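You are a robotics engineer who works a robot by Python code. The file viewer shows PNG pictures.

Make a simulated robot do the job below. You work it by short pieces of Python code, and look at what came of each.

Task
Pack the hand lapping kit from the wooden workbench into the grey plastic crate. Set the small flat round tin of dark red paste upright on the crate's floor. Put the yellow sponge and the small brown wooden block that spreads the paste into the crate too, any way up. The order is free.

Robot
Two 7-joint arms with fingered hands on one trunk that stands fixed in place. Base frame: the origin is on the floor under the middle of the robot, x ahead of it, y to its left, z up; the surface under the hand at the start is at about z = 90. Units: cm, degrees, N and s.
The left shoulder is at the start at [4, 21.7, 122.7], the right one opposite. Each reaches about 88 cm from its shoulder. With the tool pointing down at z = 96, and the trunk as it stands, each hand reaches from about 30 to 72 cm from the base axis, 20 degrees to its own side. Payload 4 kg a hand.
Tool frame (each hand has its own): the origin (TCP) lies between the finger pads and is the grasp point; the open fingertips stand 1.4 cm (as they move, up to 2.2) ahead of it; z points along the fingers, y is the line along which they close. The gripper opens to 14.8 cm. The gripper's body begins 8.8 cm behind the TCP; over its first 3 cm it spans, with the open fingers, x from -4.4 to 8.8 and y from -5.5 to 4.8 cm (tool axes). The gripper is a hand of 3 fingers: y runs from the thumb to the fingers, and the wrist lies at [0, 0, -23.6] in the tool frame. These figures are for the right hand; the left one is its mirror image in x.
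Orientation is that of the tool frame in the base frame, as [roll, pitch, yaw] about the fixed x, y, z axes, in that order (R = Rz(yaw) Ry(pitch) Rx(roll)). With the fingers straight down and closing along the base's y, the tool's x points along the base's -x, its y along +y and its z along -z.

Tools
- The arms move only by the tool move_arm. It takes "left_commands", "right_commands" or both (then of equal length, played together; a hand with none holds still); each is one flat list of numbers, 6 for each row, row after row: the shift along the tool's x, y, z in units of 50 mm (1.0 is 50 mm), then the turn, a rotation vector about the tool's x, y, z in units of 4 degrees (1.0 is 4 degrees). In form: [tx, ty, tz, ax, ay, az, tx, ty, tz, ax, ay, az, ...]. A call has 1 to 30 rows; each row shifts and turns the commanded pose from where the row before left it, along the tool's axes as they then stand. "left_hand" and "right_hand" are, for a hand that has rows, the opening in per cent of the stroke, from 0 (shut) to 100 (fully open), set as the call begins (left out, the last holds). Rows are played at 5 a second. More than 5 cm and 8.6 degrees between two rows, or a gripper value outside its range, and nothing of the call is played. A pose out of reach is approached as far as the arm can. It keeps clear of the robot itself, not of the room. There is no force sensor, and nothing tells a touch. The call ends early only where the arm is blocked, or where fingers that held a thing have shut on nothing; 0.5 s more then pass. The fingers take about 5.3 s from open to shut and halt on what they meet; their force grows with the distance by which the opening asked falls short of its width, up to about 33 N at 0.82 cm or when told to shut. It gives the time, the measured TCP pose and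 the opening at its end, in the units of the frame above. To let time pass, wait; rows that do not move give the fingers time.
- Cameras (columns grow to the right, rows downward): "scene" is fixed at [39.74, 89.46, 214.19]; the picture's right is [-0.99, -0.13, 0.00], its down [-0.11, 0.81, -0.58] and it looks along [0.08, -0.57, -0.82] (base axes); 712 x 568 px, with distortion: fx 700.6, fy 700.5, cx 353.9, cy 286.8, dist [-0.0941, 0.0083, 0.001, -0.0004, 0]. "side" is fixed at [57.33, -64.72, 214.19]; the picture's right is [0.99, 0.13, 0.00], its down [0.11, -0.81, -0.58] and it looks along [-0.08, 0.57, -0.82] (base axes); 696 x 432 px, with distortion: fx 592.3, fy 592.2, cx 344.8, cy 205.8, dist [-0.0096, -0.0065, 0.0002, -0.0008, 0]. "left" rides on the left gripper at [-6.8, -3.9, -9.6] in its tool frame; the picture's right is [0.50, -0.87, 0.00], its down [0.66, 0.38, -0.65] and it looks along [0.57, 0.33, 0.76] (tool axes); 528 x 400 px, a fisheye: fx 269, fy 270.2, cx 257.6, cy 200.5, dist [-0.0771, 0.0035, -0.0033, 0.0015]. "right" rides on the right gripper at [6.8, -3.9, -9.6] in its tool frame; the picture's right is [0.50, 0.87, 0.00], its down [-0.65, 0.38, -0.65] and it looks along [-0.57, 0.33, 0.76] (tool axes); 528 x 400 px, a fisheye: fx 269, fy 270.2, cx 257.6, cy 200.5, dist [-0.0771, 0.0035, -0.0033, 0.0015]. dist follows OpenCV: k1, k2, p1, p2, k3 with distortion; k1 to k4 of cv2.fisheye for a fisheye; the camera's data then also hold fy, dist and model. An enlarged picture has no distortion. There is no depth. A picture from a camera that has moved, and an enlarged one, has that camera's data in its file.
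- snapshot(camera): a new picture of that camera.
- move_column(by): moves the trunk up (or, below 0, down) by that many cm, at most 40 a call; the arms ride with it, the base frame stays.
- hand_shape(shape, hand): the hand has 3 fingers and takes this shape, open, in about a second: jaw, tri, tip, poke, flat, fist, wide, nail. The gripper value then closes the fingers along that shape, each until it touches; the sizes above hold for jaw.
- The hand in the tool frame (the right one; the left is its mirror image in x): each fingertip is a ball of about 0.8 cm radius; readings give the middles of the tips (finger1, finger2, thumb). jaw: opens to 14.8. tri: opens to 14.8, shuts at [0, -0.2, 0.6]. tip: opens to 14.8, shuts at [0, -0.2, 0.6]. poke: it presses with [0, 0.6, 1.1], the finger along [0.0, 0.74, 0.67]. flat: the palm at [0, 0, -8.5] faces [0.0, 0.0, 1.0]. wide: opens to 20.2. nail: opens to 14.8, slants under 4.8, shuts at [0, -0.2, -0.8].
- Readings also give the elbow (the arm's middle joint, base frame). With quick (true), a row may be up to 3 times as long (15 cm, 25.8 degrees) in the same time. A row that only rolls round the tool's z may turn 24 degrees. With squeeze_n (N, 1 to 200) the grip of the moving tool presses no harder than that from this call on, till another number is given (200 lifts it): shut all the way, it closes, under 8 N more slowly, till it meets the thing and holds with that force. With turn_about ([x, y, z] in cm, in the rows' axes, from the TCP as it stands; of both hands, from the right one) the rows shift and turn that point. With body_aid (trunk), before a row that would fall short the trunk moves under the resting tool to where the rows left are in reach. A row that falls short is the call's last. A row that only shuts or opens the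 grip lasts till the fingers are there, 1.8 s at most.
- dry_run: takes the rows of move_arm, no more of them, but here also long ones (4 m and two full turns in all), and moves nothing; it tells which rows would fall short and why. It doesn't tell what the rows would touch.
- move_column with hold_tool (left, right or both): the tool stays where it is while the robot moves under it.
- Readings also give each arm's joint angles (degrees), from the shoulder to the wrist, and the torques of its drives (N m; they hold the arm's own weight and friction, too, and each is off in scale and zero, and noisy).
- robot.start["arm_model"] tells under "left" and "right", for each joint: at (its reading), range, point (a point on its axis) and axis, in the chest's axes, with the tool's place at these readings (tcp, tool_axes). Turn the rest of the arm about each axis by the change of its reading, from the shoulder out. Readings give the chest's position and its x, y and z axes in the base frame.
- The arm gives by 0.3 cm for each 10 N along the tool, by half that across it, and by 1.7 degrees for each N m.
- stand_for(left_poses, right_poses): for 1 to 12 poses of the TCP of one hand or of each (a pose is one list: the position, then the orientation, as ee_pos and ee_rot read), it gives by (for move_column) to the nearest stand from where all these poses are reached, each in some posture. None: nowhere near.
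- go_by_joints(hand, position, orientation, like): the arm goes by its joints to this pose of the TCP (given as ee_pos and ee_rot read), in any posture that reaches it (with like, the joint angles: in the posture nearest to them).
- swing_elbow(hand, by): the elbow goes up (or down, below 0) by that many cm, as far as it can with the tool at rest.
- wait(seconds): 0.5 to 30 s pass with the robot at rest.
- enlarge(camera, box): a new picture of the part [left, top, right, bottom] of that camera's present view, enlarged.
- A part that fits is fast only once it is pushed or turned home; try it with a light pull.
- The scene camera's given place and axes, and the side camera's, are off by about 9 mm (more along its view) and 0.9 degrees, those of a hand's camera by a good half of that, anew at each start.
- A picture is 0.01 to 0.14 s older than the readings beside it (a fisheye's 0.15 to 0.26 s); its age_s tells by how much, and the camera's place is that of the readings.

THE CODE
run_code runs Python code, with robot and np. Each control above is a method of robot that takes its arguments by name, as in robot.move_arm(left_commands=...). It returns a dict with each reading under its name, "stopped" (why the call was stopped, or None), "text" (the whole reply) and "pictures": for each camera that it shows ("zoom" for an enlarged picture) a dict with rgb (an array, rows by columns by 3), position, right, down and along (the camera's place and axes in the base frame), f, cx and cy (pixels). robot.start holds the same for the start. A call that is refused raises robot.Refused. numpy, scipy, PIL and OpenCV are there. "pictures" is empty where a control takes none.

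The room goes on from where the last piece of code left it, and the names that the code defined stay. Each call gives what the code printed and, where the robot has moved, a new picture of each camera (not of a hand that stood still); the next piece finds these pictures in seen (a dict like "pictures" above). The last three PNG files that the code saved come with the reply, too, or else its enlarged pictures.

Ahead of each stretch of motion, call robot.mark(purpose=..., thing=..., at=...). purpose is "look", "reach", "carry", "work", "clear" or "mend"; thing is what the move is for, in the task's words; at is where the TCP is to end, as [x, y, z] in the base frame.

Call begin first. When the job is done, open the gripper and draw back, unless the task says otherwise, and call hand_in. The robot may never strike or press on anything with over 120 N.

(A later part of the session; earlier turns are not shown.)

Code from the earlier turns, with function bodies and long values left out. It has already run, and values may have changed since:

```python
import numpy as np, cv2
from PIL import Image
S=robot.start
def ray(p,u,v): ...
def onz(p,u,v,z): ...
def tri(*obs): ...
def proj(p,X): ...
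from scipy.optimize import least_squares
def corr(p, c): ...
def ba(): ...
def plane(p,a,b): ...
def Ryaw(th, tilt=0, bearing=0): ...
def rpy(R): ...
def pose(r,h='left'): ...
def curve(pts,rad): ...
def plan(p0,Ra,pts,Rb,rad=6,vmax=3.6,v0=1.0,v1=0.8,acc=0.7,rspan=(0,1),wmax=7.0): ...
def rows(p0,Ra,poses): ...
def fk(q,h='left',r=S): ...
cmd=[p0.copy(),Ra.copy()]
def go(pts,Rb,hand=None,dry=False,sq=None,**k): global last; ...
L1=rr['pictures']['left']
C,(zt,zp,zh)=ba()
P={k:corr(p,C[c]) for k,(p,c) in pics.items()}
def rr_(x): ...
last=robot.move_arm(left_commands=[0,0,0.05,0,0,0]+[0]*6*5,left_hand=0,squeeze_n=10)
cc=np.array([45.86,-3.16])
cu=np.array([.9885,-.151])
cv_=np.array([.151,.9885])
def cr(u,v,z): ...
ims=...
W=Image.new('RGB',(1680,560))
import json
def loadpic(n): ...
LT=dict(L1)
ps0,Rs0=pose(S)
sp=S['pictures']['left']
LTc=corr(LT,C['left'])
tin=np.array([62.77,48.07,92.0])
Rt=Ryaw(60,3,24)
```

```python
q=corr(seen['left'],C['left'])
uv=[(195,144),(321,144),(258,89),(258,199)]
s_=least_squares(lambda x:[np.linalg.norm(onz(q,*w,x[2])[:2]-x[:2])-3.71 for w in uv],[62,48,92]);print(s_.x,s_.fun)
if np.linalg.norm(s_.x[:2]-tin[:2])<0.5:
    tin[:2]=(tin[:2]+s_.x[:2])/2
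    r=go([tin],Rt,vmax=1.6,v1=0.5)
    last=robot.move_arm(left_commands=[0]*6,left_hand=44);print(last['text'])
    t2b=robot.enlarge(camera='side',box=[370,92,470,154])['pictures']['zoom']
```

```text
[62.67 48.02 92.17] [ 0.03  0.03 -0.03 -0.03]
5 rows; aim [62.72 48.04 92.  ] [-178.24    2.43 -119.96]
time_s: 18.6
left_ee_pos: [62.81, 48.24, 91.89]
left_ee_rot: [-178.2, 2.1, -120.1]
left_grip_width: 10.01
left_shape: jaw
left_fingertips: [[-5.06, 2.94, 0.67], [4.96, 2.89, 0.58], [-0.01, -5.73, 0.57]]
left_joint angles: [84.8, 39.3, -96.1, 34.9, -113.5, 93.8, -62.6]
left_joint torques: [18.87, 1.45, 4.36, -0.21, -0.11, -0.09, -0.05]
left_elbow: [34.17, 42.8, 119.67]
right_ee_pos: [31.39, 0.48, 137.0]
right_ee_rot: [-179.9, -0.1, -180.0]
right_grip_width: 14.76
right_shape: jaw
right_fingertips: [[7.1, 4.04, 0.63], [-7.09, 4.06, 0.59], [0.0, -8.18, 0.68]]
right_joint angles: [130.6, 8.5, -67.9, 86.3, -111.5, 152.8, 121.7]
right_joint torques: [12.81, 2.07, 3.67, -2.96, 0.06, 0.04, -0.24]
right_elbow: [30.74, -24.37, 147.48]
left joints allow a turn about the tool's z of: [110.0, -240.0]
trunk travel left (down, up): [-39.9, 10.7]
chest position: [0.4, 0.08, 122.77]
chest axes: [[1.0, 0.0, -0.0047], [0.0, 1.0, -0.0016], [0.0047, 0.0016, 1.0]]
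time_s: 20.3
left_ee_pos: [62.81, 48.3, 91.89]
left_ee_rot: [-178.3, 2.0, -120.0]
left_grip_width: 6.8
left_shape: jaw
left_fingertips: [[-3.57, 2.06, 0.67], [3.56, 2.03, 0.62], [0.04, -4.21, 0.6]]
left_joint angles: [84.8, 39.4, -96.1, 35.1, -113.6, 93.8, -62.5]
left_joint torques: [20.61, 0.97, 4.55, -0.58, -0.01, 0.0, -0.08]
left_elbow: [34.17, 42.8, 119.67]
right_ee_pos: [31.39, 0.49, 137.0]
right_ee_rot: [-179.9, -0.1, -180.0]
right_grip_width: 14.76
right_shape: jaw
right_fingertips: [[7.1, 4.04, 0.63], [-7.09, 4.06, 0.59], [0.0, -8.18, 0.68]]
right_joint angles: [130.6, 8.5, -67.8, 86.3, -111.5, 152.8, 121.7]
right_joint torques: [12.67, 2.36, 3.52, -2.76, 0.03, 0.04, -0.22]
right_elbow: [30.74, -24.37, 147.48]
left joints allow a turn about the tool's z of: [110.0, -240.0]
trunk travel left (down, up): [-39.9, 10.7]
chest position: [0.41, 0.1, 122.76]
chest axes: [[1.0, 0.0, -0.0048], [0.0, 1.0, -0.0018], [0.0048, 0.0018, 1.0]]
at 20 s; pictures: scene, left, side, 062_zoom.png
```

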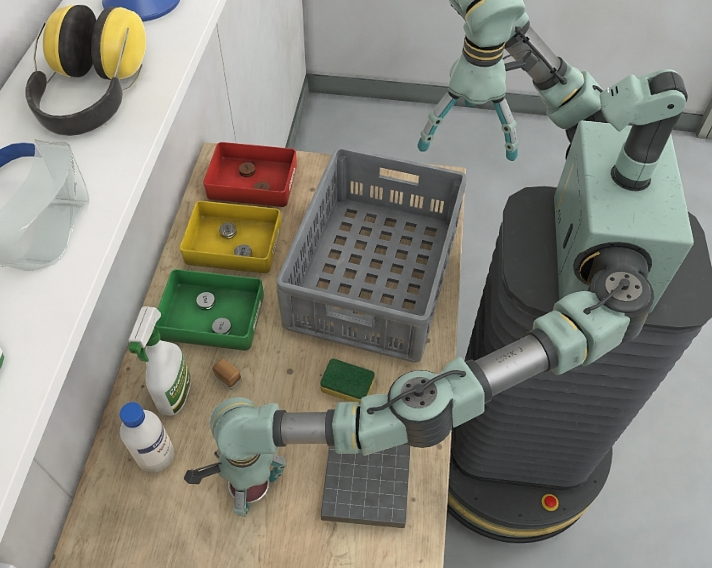

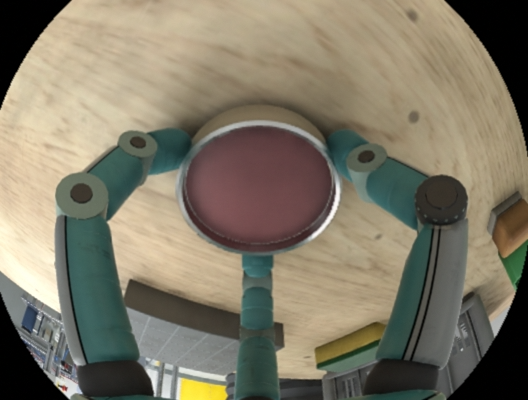

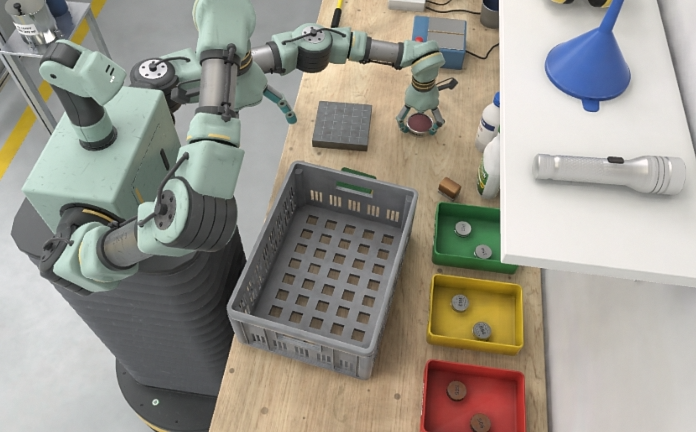

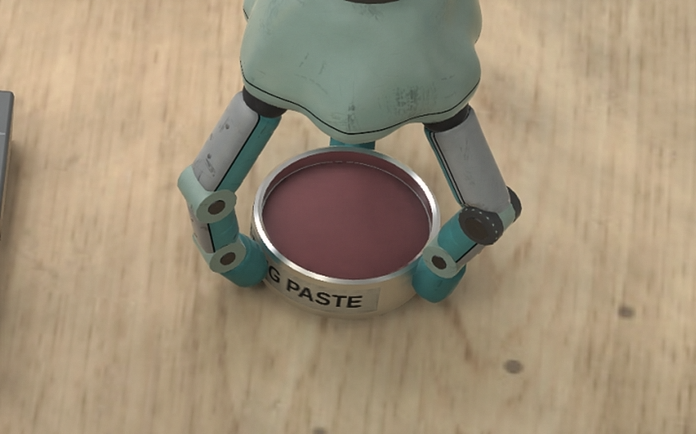

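```python
import time
robot.mark(purpose='carry',thing='tin of dark red paste',at=[float(x) for x in cr(2.4,-8.4,93.1)])
def brief(r): print(r['time_s'],r['left_ee_pos'],r['left_ee_rot'],r['left_grip_width'],r['left_fingertips'],r['stopped'])
ps=plan(cmd[0],cmd[1],[cmd[0]+[-.1,-.1,1.5]],Rt,vmax=.5,v0=.4,v1=.4)
last=robot.move_arm(left_commands=rows(cmd[0],cmd[1],ps));cmd[0],cmd[1]=ps[-1];brief(last)
e1=robot.enlarge(camera='left',box=[130,85,390,290])['pictures']['zoom']
last=robot.wait(seconds=2.5);brief(last)
e2=robot.enlarge(camera='left',box=[130,85,390,290])['pictures']['zoom']
t2b=robot.enlarge(camera='side',box=[370,92,470,154])['pictures']['zoom']
```

```text
21.6 [62.66, 48.15, 93.4] [-178.2, 2.2, -120.1] 6.81 [[-3.57, 2.06, 0.67], [3.56, 2.03, 0.62], [0.04, -4.21, 0.6]] None
24.1 [62.66, 48.14, 93.38] [-178.3, 2.1, -120.2] 6.81 [[-3.57, 2.06, 0.67], [3.56, 2.03, 0.62], [0.04, -4.21, 0.6]] None
at 24 s; pictures: scene, left, side, 065_zoom.png, 067_zoom.png, 068_zoom.png
```

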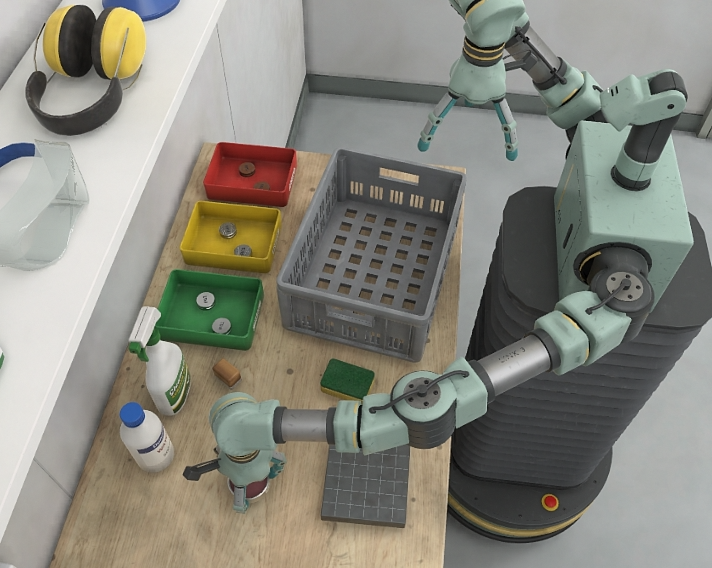

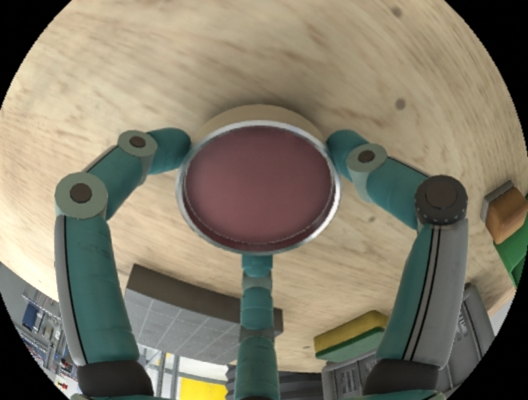

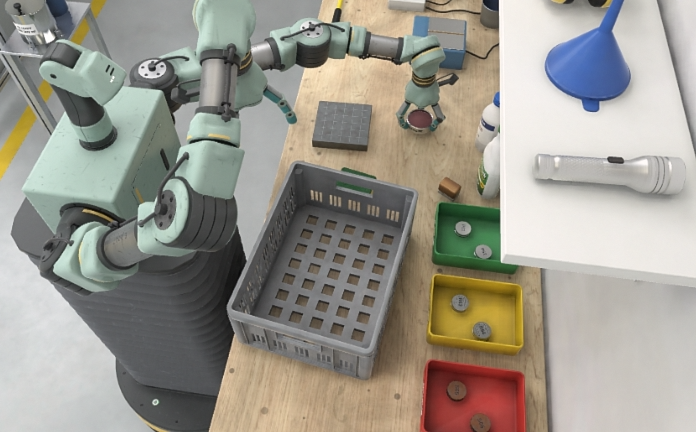

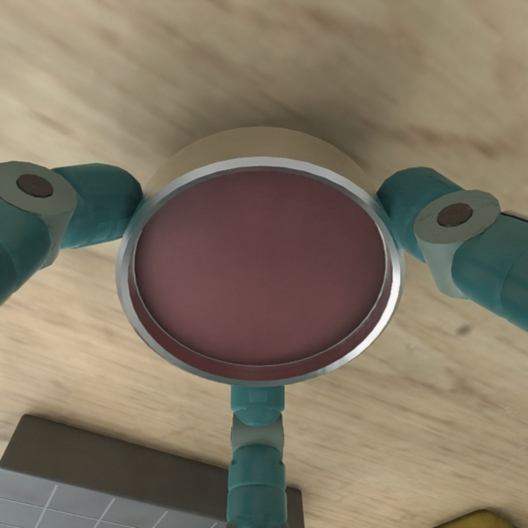

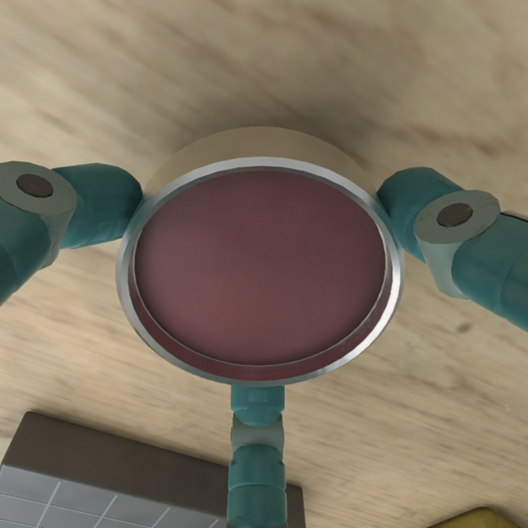

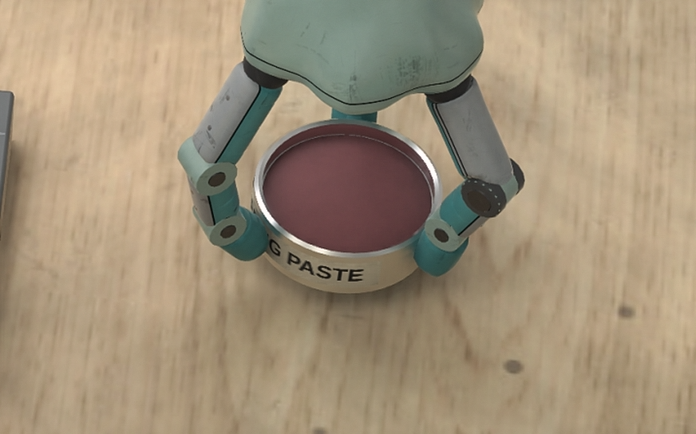

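```python
Rp=Ryaw(72,3,36)
pts=[[59.5,40,104],[54.8,24,112],[52,7,112],cr(2.4,-6.3,103),cr(2.4,-6.3,95.5)]
k=dict(rad=9,v0=.5,v1=.7,acc=.5,vmax=3.3)
ps=plan(cmd[0],cmd[1],pts,Rp,**k);print(len(ps));print(np.array([p for p,_ in ps]))
robot.mark(purpose='carry',thing='tin of dark red paste',at=[float(x) for x in cr(2.4,-6.3,93.1)])
if len(ps)<=30:
    r=go(pts,Rp,**k)
    l3=robot.enlarge(camera='left',box=[70,10,450,330])['pictures']['zoom']
    s3=robot.enlarge(camera='side',box=[210,150,440,390])['pictures']['zoom']
```

```text
30
[[ 62.5   47.63  93.91]
 [ 62.26  47.04  94.7 ]
 [ 61.92  46.17  95.85]
 [ 61.47  45.01  97.37]
 [ 60.9   43.51  99.2 ]
 [ 60.2   41.56 101.25]
 [ 59.4   39.24 103.34]
 [ 58.59  36.75 105.21]
 [ 57.78  34.11 106.88]
 [ 56.96  31.35 108.32]
 [ 56.17  28.49 109.57]
 [ 55.42  25.52 110.57]
 [ 54.72  22.47 111.32]
 [ 54.09  19.34 111.8 ]
 [ 53.51  16.18 111.99]
 [ 52.97  13.   111.91]
 [ 52.37   9.86 111.53]
 [ 51.71   6.78 110.85]
 [ 51.01   3.79 109.9 ]
 [ 50.27   0.9  108.67]
 [ 49.52  -1.79 107.28]
 [ 48.86  -4.16 105.85]
 [ 48.31  -6.09 104.27]
 [ 47.89  -7.57 102.61]
 [ 47.61  -8.6  100.94]
 [ 47.43  -9.23  99.37]
 [ 47.33  -9.56  98.01]
 [ 47.29  -9.71  96.89]
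 [ 47.28  -9.75  96.05]
 [ 47.28  -9.75  95.5 ]]
30 rows; aim [47.28 -9.75 95.5 ] [-178.24    2.43 -107.96]
time_s: 31.2
left_ee_pos: [47.23, -9.69, 95.42]
left_ee_rot: [-178.3, 2.4, -107.8]
left_grip_width: 6.81
left_shape: jaw
left_fingertips: [[-3.68, 2.07, 0.66], [3.56, 2.03, 0.62], [0.04, -4.21, 0.6]]
left_joint angles: [85.5, -2.6, -90.7, 82.1, -132.8, 110.2, 31.3]
left_joint torques: [18.71, -0.47, 7.3, 0.53, -0.07, -0.05, -0.1]
left_elbow: [40.16, 16.97, 119.83]
right_ee_pos: [31.36, 0.29, 137.13]
right_ee_rot: [-180.0, -0.1, -180.0]
right_grip_width: 14.76
right_shape: jaw
right_fingertips: [[7.1, 4.04, 0.63], [-7.09, 4.06, 0.59], [0.0, -8.18, 0.68]]
right_joint angles: [130.5, 8.3, -67.8, 86.3, -111.5, 152.7, 121.8]
right_joint torques: [13.09, 2.05, 3.1, -2.82, 0.06, 0.02, -0.2]
right_elbow: [31.08, -23.96, 147.53]
left joints allow a turn about the tool's z of: [210.0, -160.0]
trunk travel left (down, up): [-39.9, 10.7]
chest position: [0.57, -0.06, 122.75]
chest axes: [[1.0, 0.0, -0.0046], [0.0, 1.0, 0.0005], [0.0046, -0.0005, 1.0]]
at 31 s; pictures: scene, left, side, 072_zoom.png, 073_zoom.png
```

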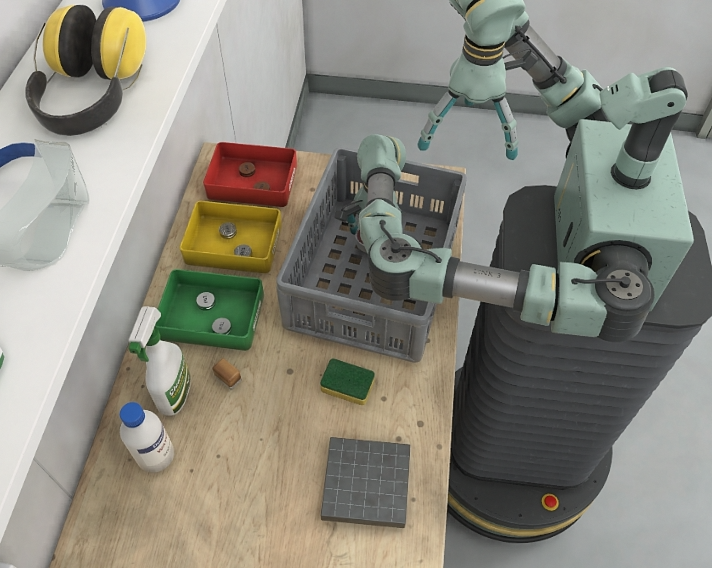

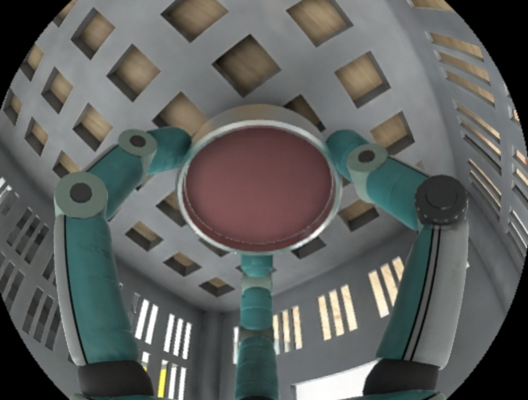

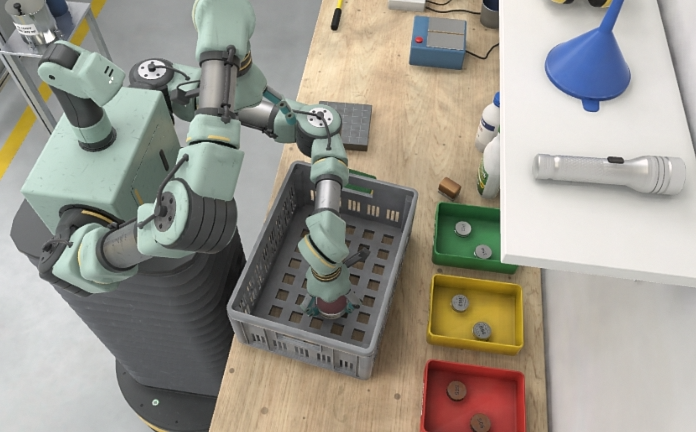

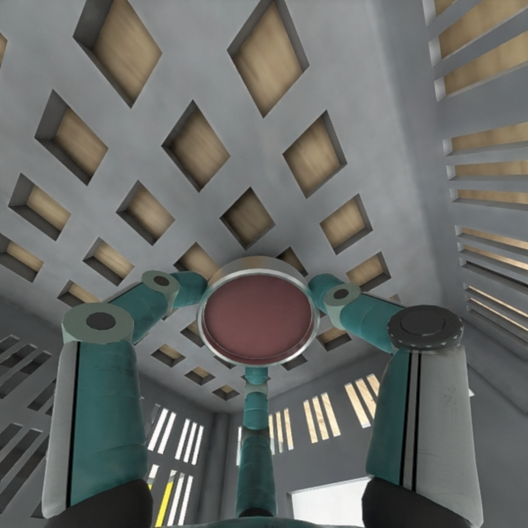

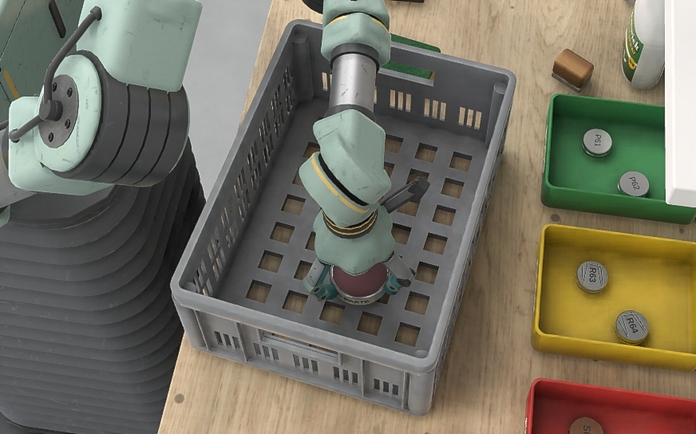

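```python
q=corr(l3,C['left'])
H={(0,0):[(246,185),(275,225),(246,250),(220,217)],(0,1):[(192,98),(230,156),(199,193),(161,146)],(1,0):[(327,109),(348,164),(307,198),(282,154)],(1,1):[None,(310,64),(263,118),(227,51)],(-1,1):[(135,179),(176,222),(156,246),(116,212)],(1,-1):[(359,192),(373,232),(337,253),(319,224)]}
pu=np.linalg.norm([57.69-38.7,10.03-12.9])/4;pv=np.linalg.norm([57.69-53.02,10.03+19.22])/7;print(pu,pv)
sg=[(1,1),(1,-1),(-1,-1),(-1,1)]
def f(x):
    a=x[3];U=np.array([np.cos(a),np.sin(a)]);V=np.array([-np.sin(a),np.cos(a)]);r=[]
    for (i,j),cs in H.items():
        for c,(su,sv) in zip(cs,sg):
            if c: r+=list(onz(q,*c,x[2])[:2]-(x[:2]+U*(i*pu+su*x[4])+V*(j*pv+sv*x[5])))
    return r
s_=least_squares(f,[50,-6,91.4,-.15,1.3,1.3]);print(s_.x,np.abs(s_.fun).max(),cr(4.8,-2.1,0))
# floor thickness: top corner and the foot of that corner
for top,foot in [((161,146),(174,148)),((116,212),(128,212)),((220,217),(229,217))]:
    X=onz(q,*top,s_.x[2]);zs=np.linspace(0,2,201);print(zs[np.argmin([np.linalg.norm(proj(q,X-[0,0,d])[0]-foot) for d in zs])])
```

```text
4.801412552572419 4.231493681374251
[50.54 -5.98 91.34 -0.15  1.25  1.31] 0.1897059707409232 [50.29 -5.96  0.  ]
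1.8900000000000001
1.33
2.0
at 31 s; pictures: none, as the robot has not moved
```

```python
r=go([cr(2.4,-6.3,93.08)],Rp,vmax=.8,v0=.6,v1=.3)
e1=robot.enlarge(camera='left',box=[130,85,390,290])['pictures']['zoom']
robot.mark(purpose='clear',thing='tin of dark red paste',at=[float(x) for x in cmd[0]])
last=robot.move_arm(left_commands=[0]*6,left_hand=62);brief(last)
e2=robot.enlarge(camera='left',box=[130,85,390,290])['pictures']['zoom']
sp1=robot.enlarge(camera='scene',box=[300,335,410,423])['pictures']['zoom']
```

```text
4 rows; aim [47.28 -9.75 93.08] [-178.24    2.43 -107.96]
time_s: 32.4
left_ee_pos: [47.33, -9.66, 93.05]
left_ee_rot: [-178.3, 2.4, -107.8]
left_grip_width: 6.81
left_shape: jaw
left_fingertips: [[-3.68, 2.07, 0.66], [3.56, 2.03, 0.62], [0.04, -4.21, 0.6]]
left_joint angles: [83.2, -2.7, -91.9, 81.6, -134.0, 108.2, 32.0]
left_joint torques: [18.2, -1.07, 7.69, 0.94, -0.11, -0.04, -0.05]
left_elbow: [40.22, 16.95, 118.43]
right_ee_pos: [31.35, 0.29, 137.14]
right_ee_rot: [-180.0, -0.1, -180.0]
right_grip_width: 14.76
right_shape: jaw
right_fingertips: [[7.1, 4.04, 0.63], [-7.09, 4.06, 0.59], [0.0, -8.18, 0.68]]
right_joint angles: [130.5, 8.3, -67.8, 86.3, -111.5, 152.7, 121.8]
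right_joint torques: [13.17, 2.14, 3.37, -2.73, 0.01, 0.01, -0.23]
right_elbow: [31.08, -23.96, 147.53]
left joints allow a turn about the tool's z of: [210.0, -160.0]
trunk travel left (down, up): [-39.9, 10.7]
chest position: [0.56, -0.05, 122.75]
chest axes: [[1.0, 0.0, -0.0046], [0.0, 1.0, 0.0004], [0.0046, -0.0004, 1.0]]
33.6 [47.21, -9.61, 92.96] [-178.3, 2.4, -107.8] 9.11 [[-4.73, 2.68, 0.65], [4.62, 2.7, 0.6], [0.0, -5.41, 0.64]] None
at 34 s; pictures: scene, left, side, 077_zoom.png, 079_zoom.png, 080_zoom.png
```

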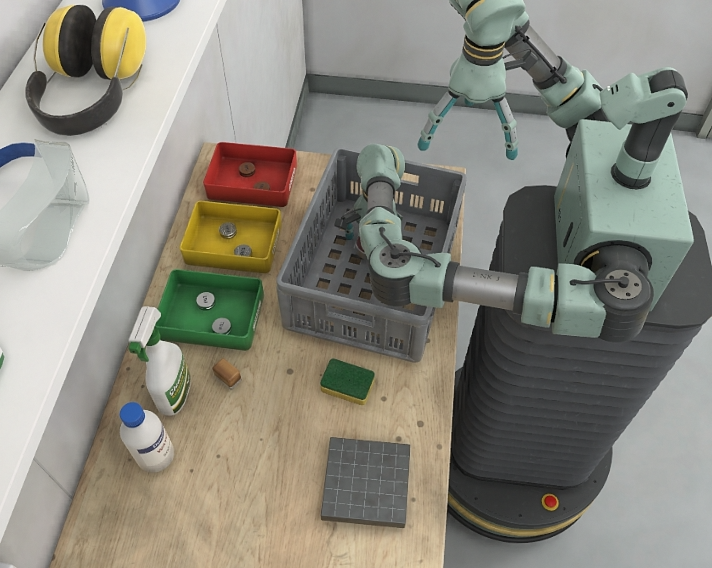

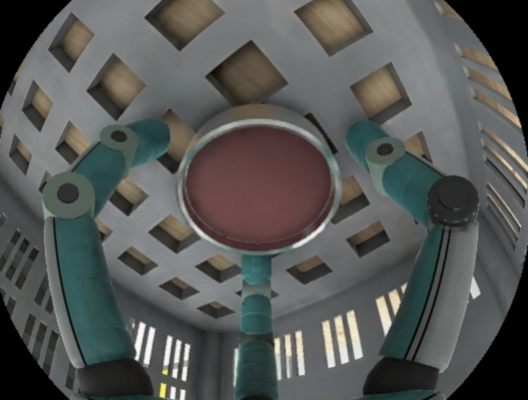

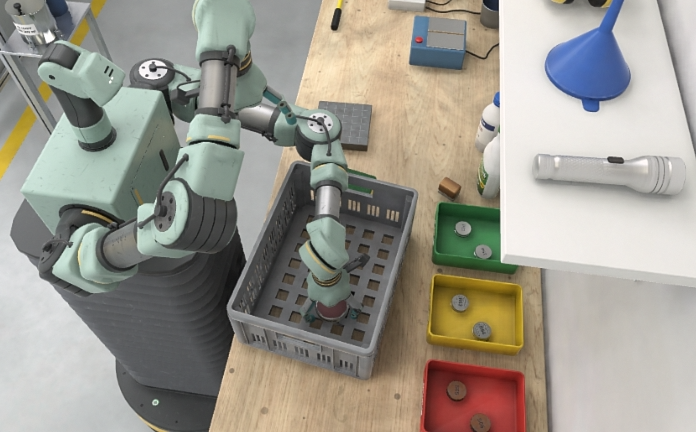

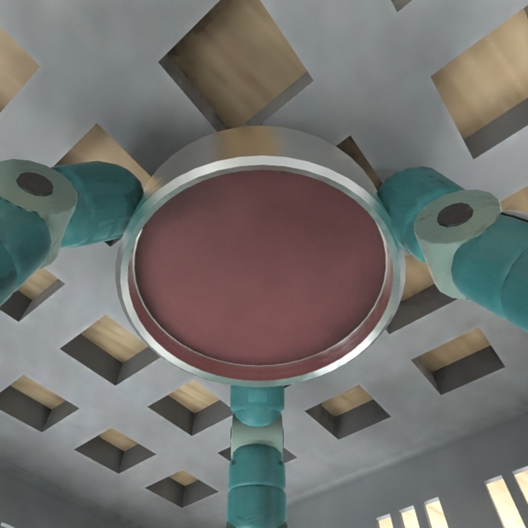

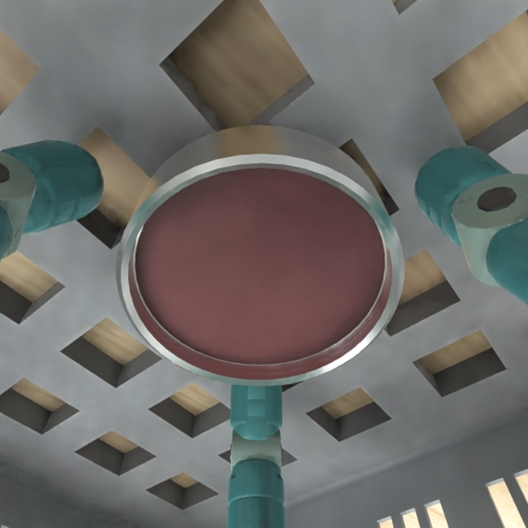

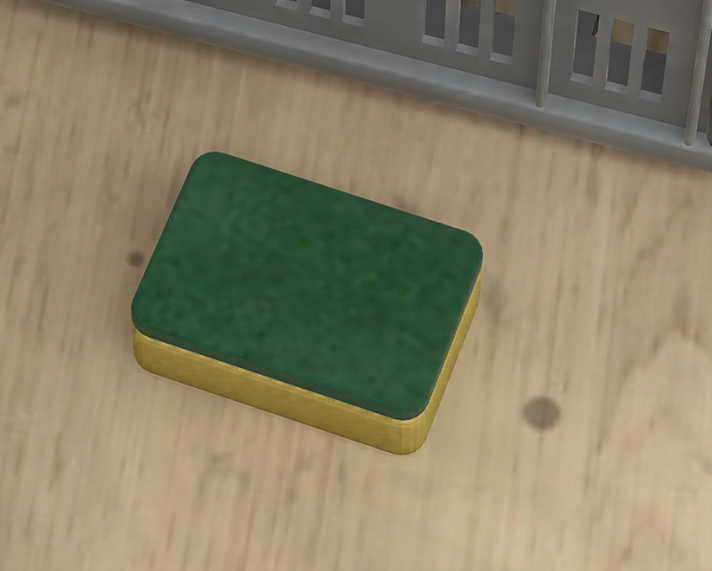

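```python
q=corr(sp1,C['scene'])
b1,b2=onz(q,160,376,zt),onz(q,390,451,zt)
ax=(b1-b2);ax/=np.linalg.norm(ax);nn=np.array([-ax[1],ax[0],0]);print('axis',np.degrees(np.arctan2(ax[1],ax[0])))
zs=np.linspace(92,95,301);ztop=zs[np.argmin([abs((onz(q,280,374,z)-b1)@nn) for z in zs])];print('top',ztop)
e=[onz(q,*w,ztop) for w in [(280,374),(345,192),(163,234),(457,332)]]
W_=(e[0]-e[1])@nn;L_=(e[2]-e[3])@ax
ctr=nn*((e[0]+e[1])/2@nn)+ax*((e[2]+e[3])/2@ax);print(W_,L_,ctr)
print('crate foot',[ (onz(q,*w,zt)[:2]-cc)@cv_ for w in [(60,8),(680,165)]],'sponge v',(ctr[:2]-cc)@cv_)
for o in [(('zc1',(134,357)),('zc2',(517,72)),('zr2',(349,489))),(('zc1',(494,447)),('zc2',(290,18)),('zr2',(479,368)))]:
    X=tri(*[(P[k],*uv) for k,uv in o])[0];print(X,(X[:2]-cc)@cu,(X[:2]-cc)@cv_)
# knuckle radius from the hand camera (thumb lies in the plane x=0; its side face about 1 cm off)
for w in [(457,200),(484,205)]:
    o,d=ray(LTc,*w);print('thumb knuckle at 10 cm opening',o+d*(-1.0-o[0])/d[0])
for w in [(62,195),(37,197)]:
    o,d=ray(LTc,*w);n=np.array([-.5,-.866,0]);X=o+d*(0.9-o@n)/(d@n);print('finger knuckle',X@np.array([-.866,.5,0]),X[2])
```

```text
axis -12.201915427832805
top 92.98
6.517895587510124 9.528610388047708 [47.83 24.84 -0.  ]
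crate foot [np.float64(19.318516630829574), np.float64(19.34457983692189)] sponge v 27.98036274993299
[ 63.13  14.35 107.19] 14.428110101944608 19.913190486675
[ 33.98  18.81 106.92] -15.05817541077395 19.921050884956205
thumb knuckle at 10 cm opening [-1.   -6.54 -5.38]
thumb knuckle at 10 cm opening [-1.   -7.22 -5.96]
finger knuckle 6.599978861582434 -5.141514377442693
finger knuckle 7.281481422129665 -5.617094285149616
at 34 s; pictures: none, as the robot has not moved
```

```python
def handpts(op):
    r=op/2+.8;kn=6.6+(r-5.8)*.62;out=[]
    for a in (150,30,270):
        d=np.array([np.cos(np.radians(a)),np.sin(np.radians(a)),0])
        ch=[(d*r+[0,0,.6],.85),(d*kn+[0,0,-5.2],1.35),(d*3.7+[0,0,-9.5],1.8)]
        for (p,ra),(q_,rb) in zip(ch,ch[1:]):
            for t in np.linspace(0,1,6): out.append((p+(q_-p)*t,ra+(rb-ra)*t))
    out+=[(np.array([-7.4,-4.3,-10.5]),2.0),(np.array([0,0,-12.]),5.3),(np.array([0,0,-18.]),4.5),(np.array([0,0,-23.6]),6)]
    return out
def boxd(p,lo,hi): return np.linalg.norm(np.maximum(0,np.maximum(np.array(lo)-p,p-np.array(hi))))
def clear(ps,op,p0=None,extra=[]):
    res={}
    seq=[(cmd[0],cmd[1])]+ps
    for (pa,Ra_),(pb,Rb_) in zip(seq,seq[1:]):
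      for t in (.33,.66,1):
        p=pa+(pb-pa)*t
        for c,ra in handpts(op)+extra:
            X=p+(Ra_*(1-t)+Rb_*t)@c;w=np.array([(X[:2]-cc)@cu,(X[:2]-cc)@cv_,X[2]])
            ds={'crate':min(boxd(np.abs(w),[0,18.2,90],[15,20,107.2]),boxd(np.abs(w),[13,0,90],[15,20,107.2])),
                'spray':boxd(X,[78.8,26,90],[84.5,37.5,118]),'bin':boxd(X,[68.3,5,90],[88,20.5,96]),'plate':boxd(X,[34,37,90],[49.5,52.3,93]),
                'rhand':boxd(X,[23,-9,135.5],[39.6,6,160])}
            for k_,d in ds.items():
                if d-ra<res.get(k_,(99,))[0]:res[k_]=(round(float(d-ra),2),p.round(1).tolist())
    return res
gs=ctr+ax*0.87;gs[2]=92.1
Rs=Ryaw(77.8)
pts=[cr(2.4,-6.0,103),[51.5,8,112.3],[49.8,29,112.3],gs+[.05,.4,4.5]]
k=dict(rad=[8,8,6],v0=.8,v1=.7,vmax=3.8)
ps=plan(cmd[0],cmd[1],pts,Rs,**k);cl=clear(ps,9.8);print(len(ps),cl,gs)
if len(ps)<=30 and min(v[0] for v in cl.values())>1.0:
    robot.mark(purpose='reach',thing='yellow sponge',at=[float(x) for x in gs])
    r=go(pts,Rs,hand=66,**k)
    l4=robot.enlarge(camera='left',box=[110,40,420,290])['pictures']['zoom']
```

```text
23 {'crate': (1.53, [48.7, 25.1, 96.6]), 'spray': (20.91, [50.7, 18.1, 112.3]), 'bin': (13.17, [48.7, 25.1, 96.6]), 'plate': (6.32, [48.7, 25.1, 96.6]), 'rhand': (4.03, [49.2, -1.5, 107.3])} [48.68 24.66 92.1 ]
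23 rows; aim [48.73 25.06 96.6 ] [-180.     0.  -102.2]
time_s: 39.4
left_ee_pos: [48.8, 25.18, 96.54]
left_ee_rot: [179.9, 0.0, -102.0]
left_grip_width: 9.7
left_shape: jaw
left_fingertips: [[-4.96, 2.78, 0.54], [4.91, 2.76, 0.52], [-0.01, -5.57, 0.55]]
left_joint angles: [88.0, 47.8, -91.5, 104.8, -125.7, 106.0, 11.4]
left_joint torques: [16.85, -0.51, 7.65, 0.31, -0.02, 0.11, 0.01]
left_elbow: [31.0, 46.44, 121.85]
right_ee_pos: [31.34, 0.48, 137.06]
right_ee_rot: [-179.9, -0.1, -180.0]
right_grip_width: 14.76
right_shape: jaw
right_fingertips: [[7.1, 4.04, 0.63], [-7.09, 4.06, 0.59], [0.0, -8.18, 0.68]]
right_joint angles: [130.7, 8.4, -68.0, 86.0, -111.5, 152.8, 121.4]
right_joint torques: [13.05, 2.06, 3.38, -2.8, -0.01, 0.05, -0.28]
right_elbow: [31.24, -24.19, 147.54]
left joints allow a turn about the tool's z of: [190.0, -190.0]
trunk travel left (down, up): [-39.9, 10.7]
chest position: [0.52, 0.15, 122.73]
chest axes: [[1.0, 0.0, -0.0042], [0.0, 1.0, -0.0013], [0.0042, 0.0013, 1.0]]
at 39 s; pictures: scene, left, side, 084_zoom.png
```

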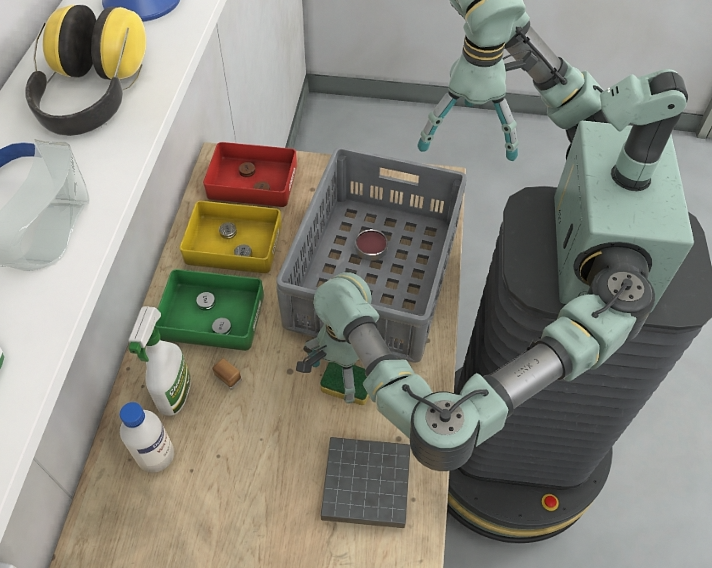

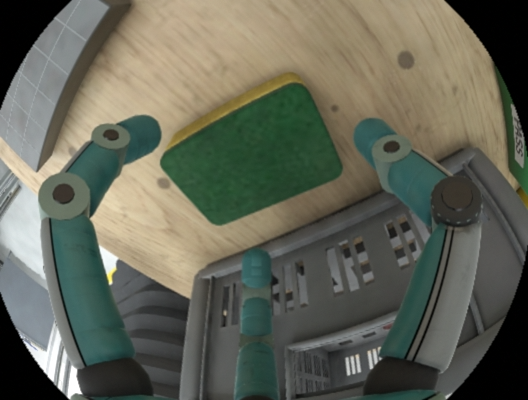

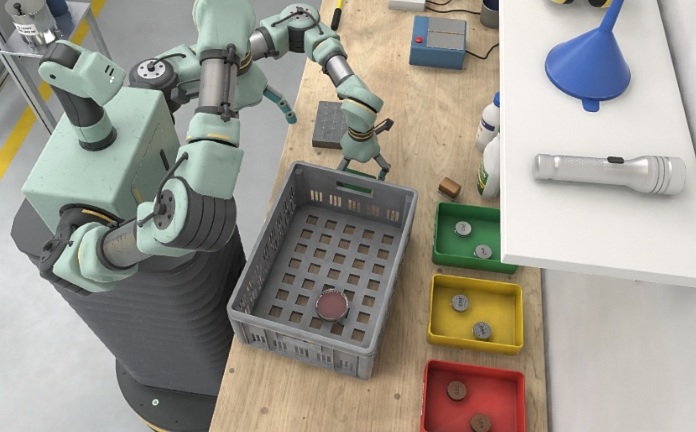

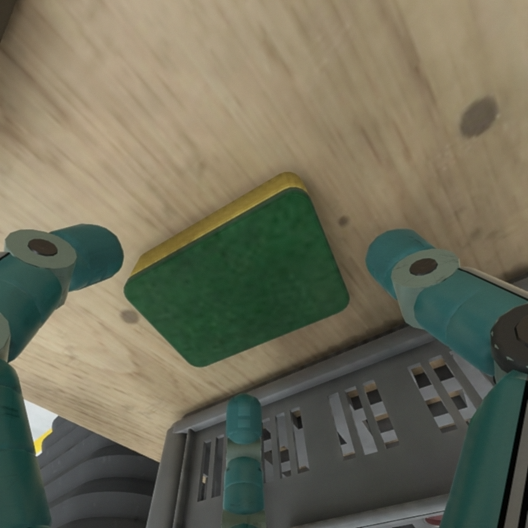

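```python
q=corr(l4,C['left'])
e=[onz(q,*w,92.85) for w in [(208,233),(275,338),(330,247),(158,333)]]
W2=(e[0]-e[1])@nn;L2=(e[2]-e[3])@ax
c2=nn*((e[0]+e[1])/2@nn)+ax*((e[2]+e[3])/2@ax);print(W2,L2,c2)
if np.linalg.norm(c2-ctr)<.5:
    gs=(c2*.65+ctr*.35)+ax*.87;gs[2]=92.1
    r=go([gs+[0,.05,2.3],gs],Rs,vmax=1.6,v1=.5,rad=1.5)
    last=robot.move_arm(left_commands=[0]*6,left_hand=48);brief(last)
    l4=robot.enlarge(camera='left',box=[110,70,420,310])['pictures']['zoom']
```

```text
6.826696518587021 9.882598654646214 [47.66 24.6  -0.  ]
5 rows; aim [48.57 24.5  92.1 ] [ 180.     0.  -102.2]
time_s: 40.8
left_ee_pos: [48.49, 24.74, 92.09]
left_ee_rot: [179.8, 0.0, -102.0]
left_grip_width: 9.7
left_shape: jaw
left_fingertips: [[-4.96, 2.78, 0.54], [4.91, 2.76, 0.52], [-0.01, -5.57, 0.55]]
left_joint angles: [82.6, 47.0, -92.0, 104.4, -128.3, 101.4, 14.4]
left_joint torques: [16.02, 0.26, 7.48, 0.36, -0.09, -0.06, -0.01]
left_elbow: [31.03, 46.52, 119.37]
right_ee_pos: [31.34, 0.49, 137.06]
right_ee_rot: [-179.9, -0.1, -180.0]
right_grip_width: 14.76
right_shape: jaw
right_fingertips: [[7.1, 4.04, 0.63], [-7.09, 4.06, 0.59], [0.0, -8.18, 0.68]]
right_joint angles: [130.7, 8.4, -68.0, 86.0, -111.5, 152.8, 121.4]
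right_joint torques: [13.25, 2.3, 3.24, -2.76, 0.04, 0.06, -0.22]
right_elbow: [31.24, -24.19, 147.54]
left joints allow a turn about the tool's z of: [190.0, -180.0]
trunk travel left (down, up): [-39.9, 10.7]
chest position: [0.52, 0.15, 122.73]
chest axes: [[1.0, 0.0, -0.0043], [0.0, 1.0, -0.0013], [0.0043, 0.0013, 1.0]]
42.1 [48.51, 24.74, 92.1] [179.9, 0.0, -102.0] 4.65 [[-2.49, 1.38, 0.44], [2.39, 1.34, 0.47], [0.03, -2.91, 0.48]] None
at 43 s; pictures: scene, left, side, 089_zoom.png
```

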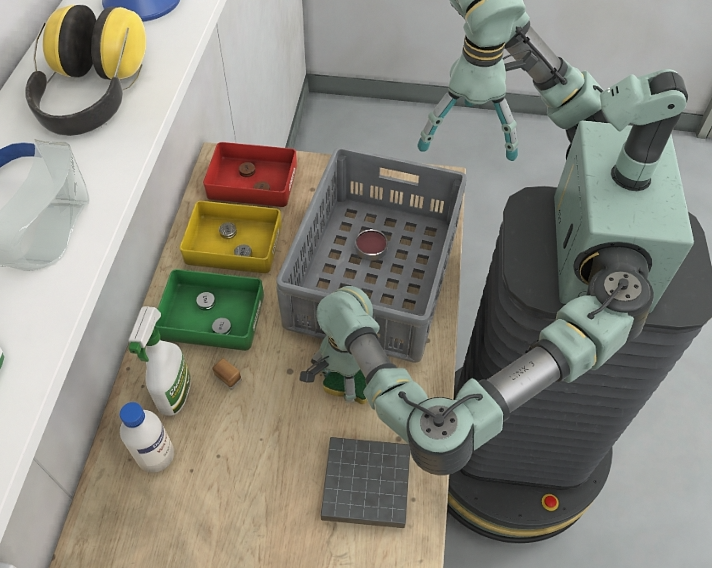

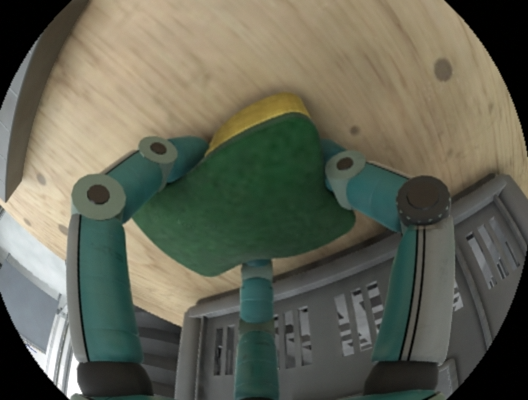

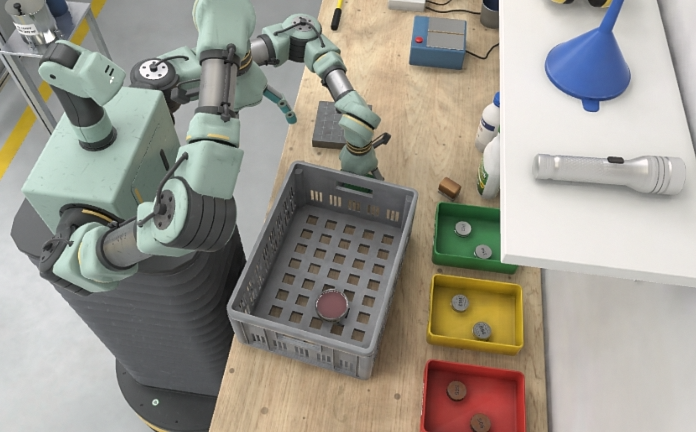

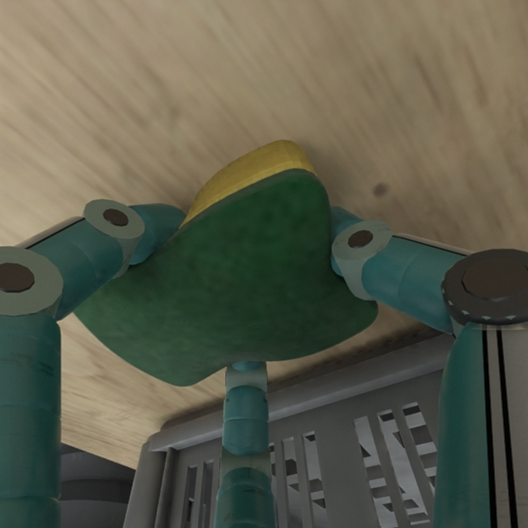

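```python
last=robot.wait(seconds=0.7);brief(last)
l4=robot.enlarge(camera='left',box=[110,70,420,310])['pictures']['zoom']
sp2=robot.enlarge(camera='scene',box=[295,335,405,423])['pictures']['zoom']
```

```text
43.3 [48.51, 24.74, 92.11] [179.9, 0.0, -102.0] 4.95 [[-3.07, 1.82, 0.73], [2.97, 1.69, 0.73], [-0.04, -3.41, 0.71]] None
at 43 s; pictures: scene, side, 092_zoom.png, 093_zoom.png
```

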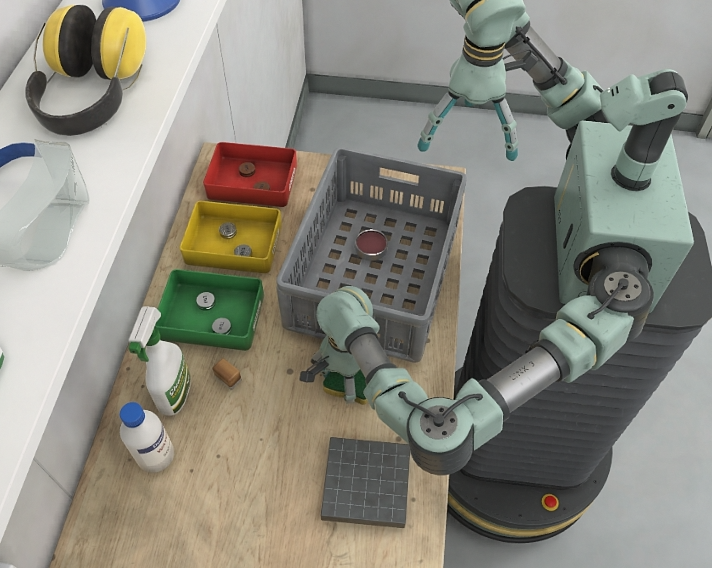

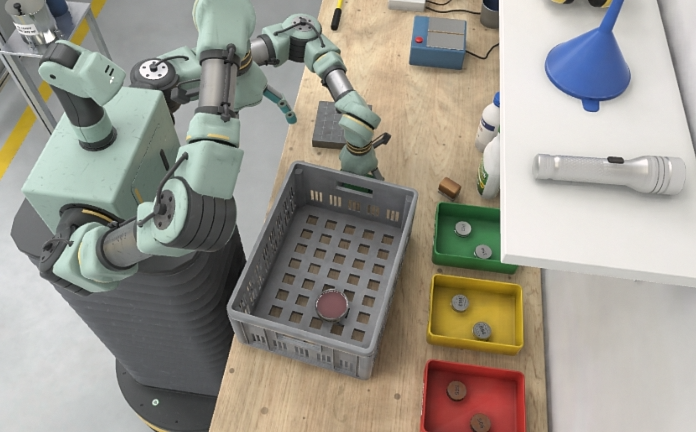

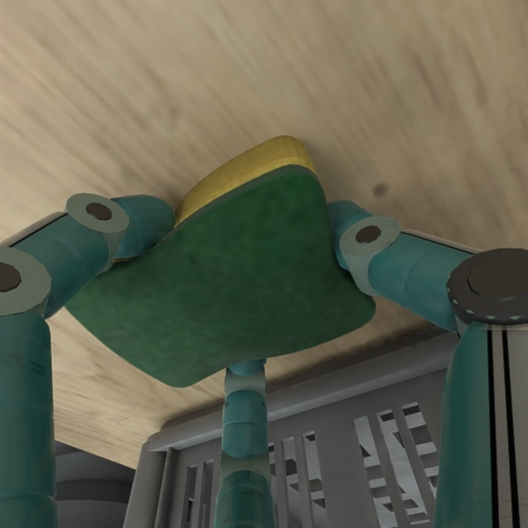

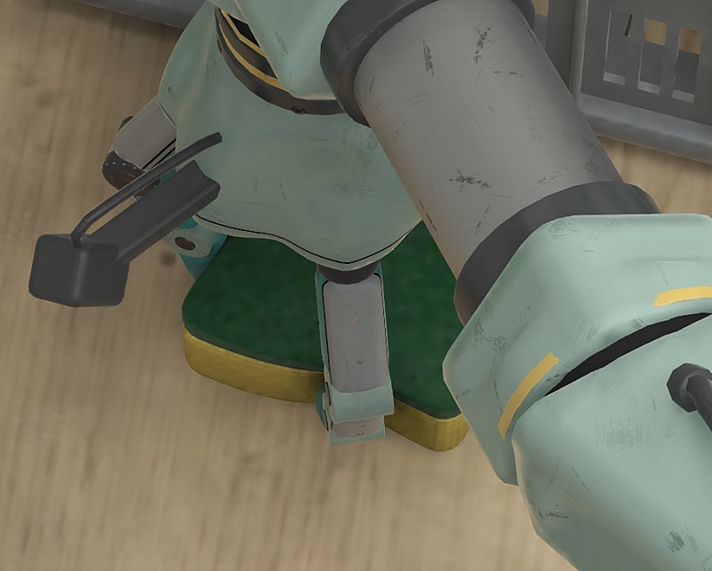

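```python
ps_sp=cr(-1.5,5.5,93.4)
robot.mark(purpose='carry',thing='yellow sponge',at=[float(x) for x in ps_sp])
ps=plan(cmd[0],cmd[1],[cmd[0]+[.1,.4,2.5]],Rs,vmax=.8,v0=.4,v1=.6)
last=robot.move_arm(left_commands=rows(cmd[0],cmd[1],ps));cmd[0],cmd[1]=ps[-1];brief(last)
l4=robot.enlarge(camera='left',box=[110,70,420,310])['pictures']['zoom']
spx=[(np.array([x,y,.8]),1.3) for x in(-2.5,2.5) for y in(-3,1,5)]
pts=[[49.8,28.5,112.5],[50,8,112.5],cr(-1.5,5.5,101),cr(-1.5,5.5,93.4)]
k=dict(rad=[6,6,5],v0=.7,v1=.4,acc=.6,vmax=3.3)
ps=plan(cmd[0],cmd[1],pts,Ryaw(81),**k);print(len(ps),clear(ps,7,extra=spx),clear(ps[-1:]*2,10)['rhand'])
go(pts,Ryaw(81),dry=True,**k);
```

```text
44.4 [48.75, 25.11, 94.53] [179.9, -0.1, -102.0] 4.94 [[-3.07, 1.82, 0.73], [3.11, 1.71, 0.78], [-0.04, -3.41, 0.71]] None
23 {'crate': (2.13, [48.7, 24.9, 94.8]), 'spray': (21.58, [49.6, 27.2, 109.3]), 'bin': (13.65, [48.7, 24.9, 94.8]), 'plate': (7.11, [48.7, 24.9, 94.8]), 'rhand': (3.38, [48.1, 5.9, 107.9])} (13.33, [45.2, 2.5, 93.4])
23 rows; DRY: every row is in reach
left fingertips at the last pose, as now bent (base frame): [[43.9, 6.0, 92.6], [43.0, -0.1, 92.6], [48.6, 2.1, 92.6]]
at 44 s; pictures: scene, left, side, 096_zoom.png
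```

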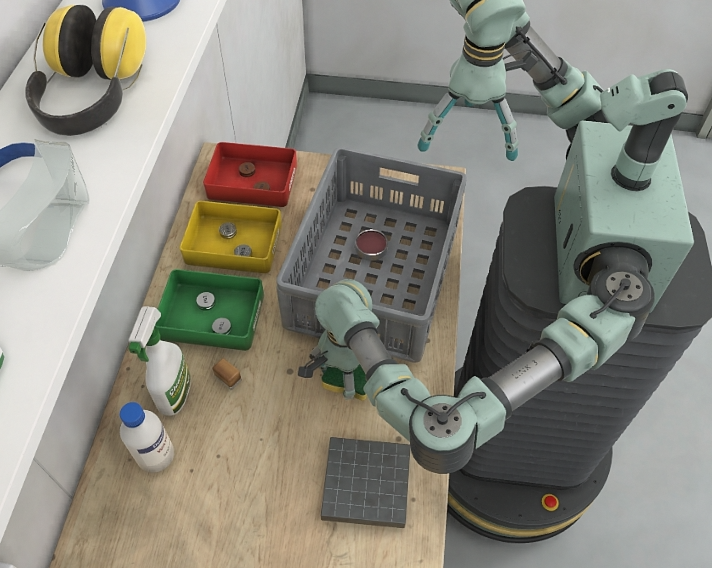

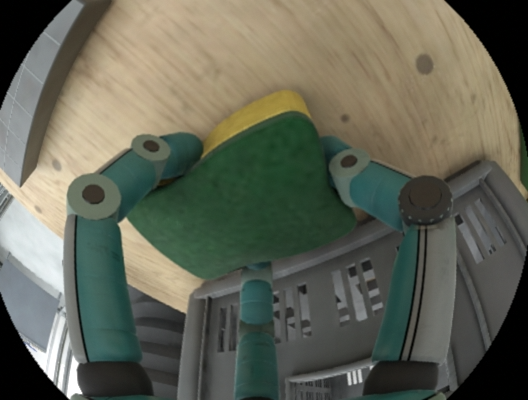

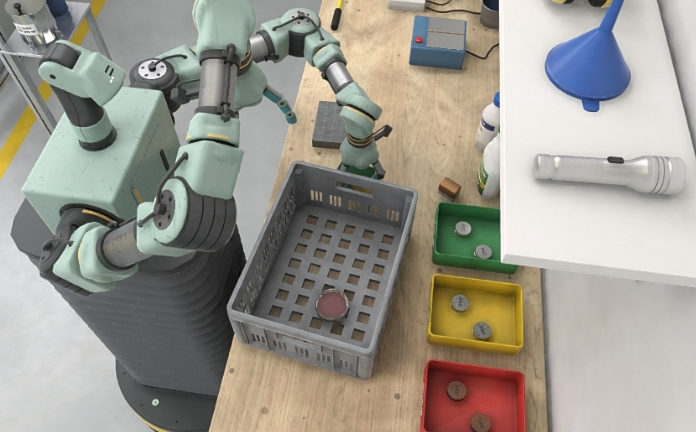

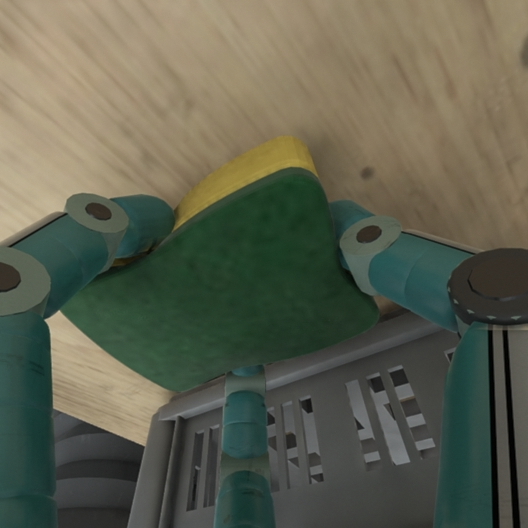

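```python
pts=[[49.8,28.5,112.5],[50.5,8,112.5],cr(-2.5,5.5,100),cr(-2.5,5.5,93.35)]
robot.mark(purpose='carry',thing='yellow sponge',at=[float(x) for x in pts[-1]])
ps=plan(cmd[0],cmd[1],pts,Ryaw(81),**k);cl=clear(ps,7,extra=spx);print(len(ps),cl)
if min(v[0] for v in cl.values())>1.5:
    r=go(pts,Ryaw(81),**k)
    zb3=robot.enlarge(camera='scene',box=[130,320,280,430])['pictures']['zoom']
```

```text
23 {'crate': (2.13, [48.7, 24.9, 94.8]), 'spray': (21.56, [49.6, 27.2, 109.3]), 'bin': (13.65, [48.7, 24.9, 94.8]), 'plate': (7.11, [48.7, 24.9, 94.8]), 'rhand': (3.47, [48.1, 6.0, 107.7])}
23 rows; aim [44.22  2.65 93.35] [180.   0. -99.]
time_s: 49.4
left_ee_pos: [44.31, 2.88, 93.3]
left_ee_rot: [-179.9, 0.1, -99.0]
left_grip_width: 4.94
left_shape: jaw
left_fingertips: [[-3.07, 1.82, 0.73], [3.11, 1.71, 0.78], [-0.04, -3.41, 0.71]]
left_joint angles: [80.4, 18.3, -88.1, 105.1, -135.6, 111.3, 41.2]
left_joint torques: [17.26, -0.82, 7.25, 1.31, -0.1, -0.04, 0.0]
left_elbow: [38.97, 30.29, 117.08]
right_ee_pos: [31.39, 0.36, 137.17]
right_ee_rot: [-179.9, -0.1, -180.0]
right_grip_width: 14.76
right_shape: jaw
right_fingertips: [[7.1, 4.04, 0.63], [-7.09, 4.06, 0.59], [0.0, -8.18, 0.68]]
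right_joint angles: [130.6, 8.3, -67.9, 86.2, -111.5, 152.7, 121.7]
right_joint torques: [13.24, 2.04, 3.28, -2.64, 0.02, 0.06, -0.23]
right_elbow: [31.24, -24.19, 147.54]
left joints allow a turn about the tool's z of: [230.0, -150.0]
trunk travel left (down, up): [-39.9, 10.7]
chest position: [0.55, 0.08, 122.86]
chest axes: [[1.0, 0.0, -0.0044], [0.0, 1.0, -0.0003], [0.0044, 0.0003, 1.0]]
at 49 s; pictures: scene, left, side, 101_zoom.png
```

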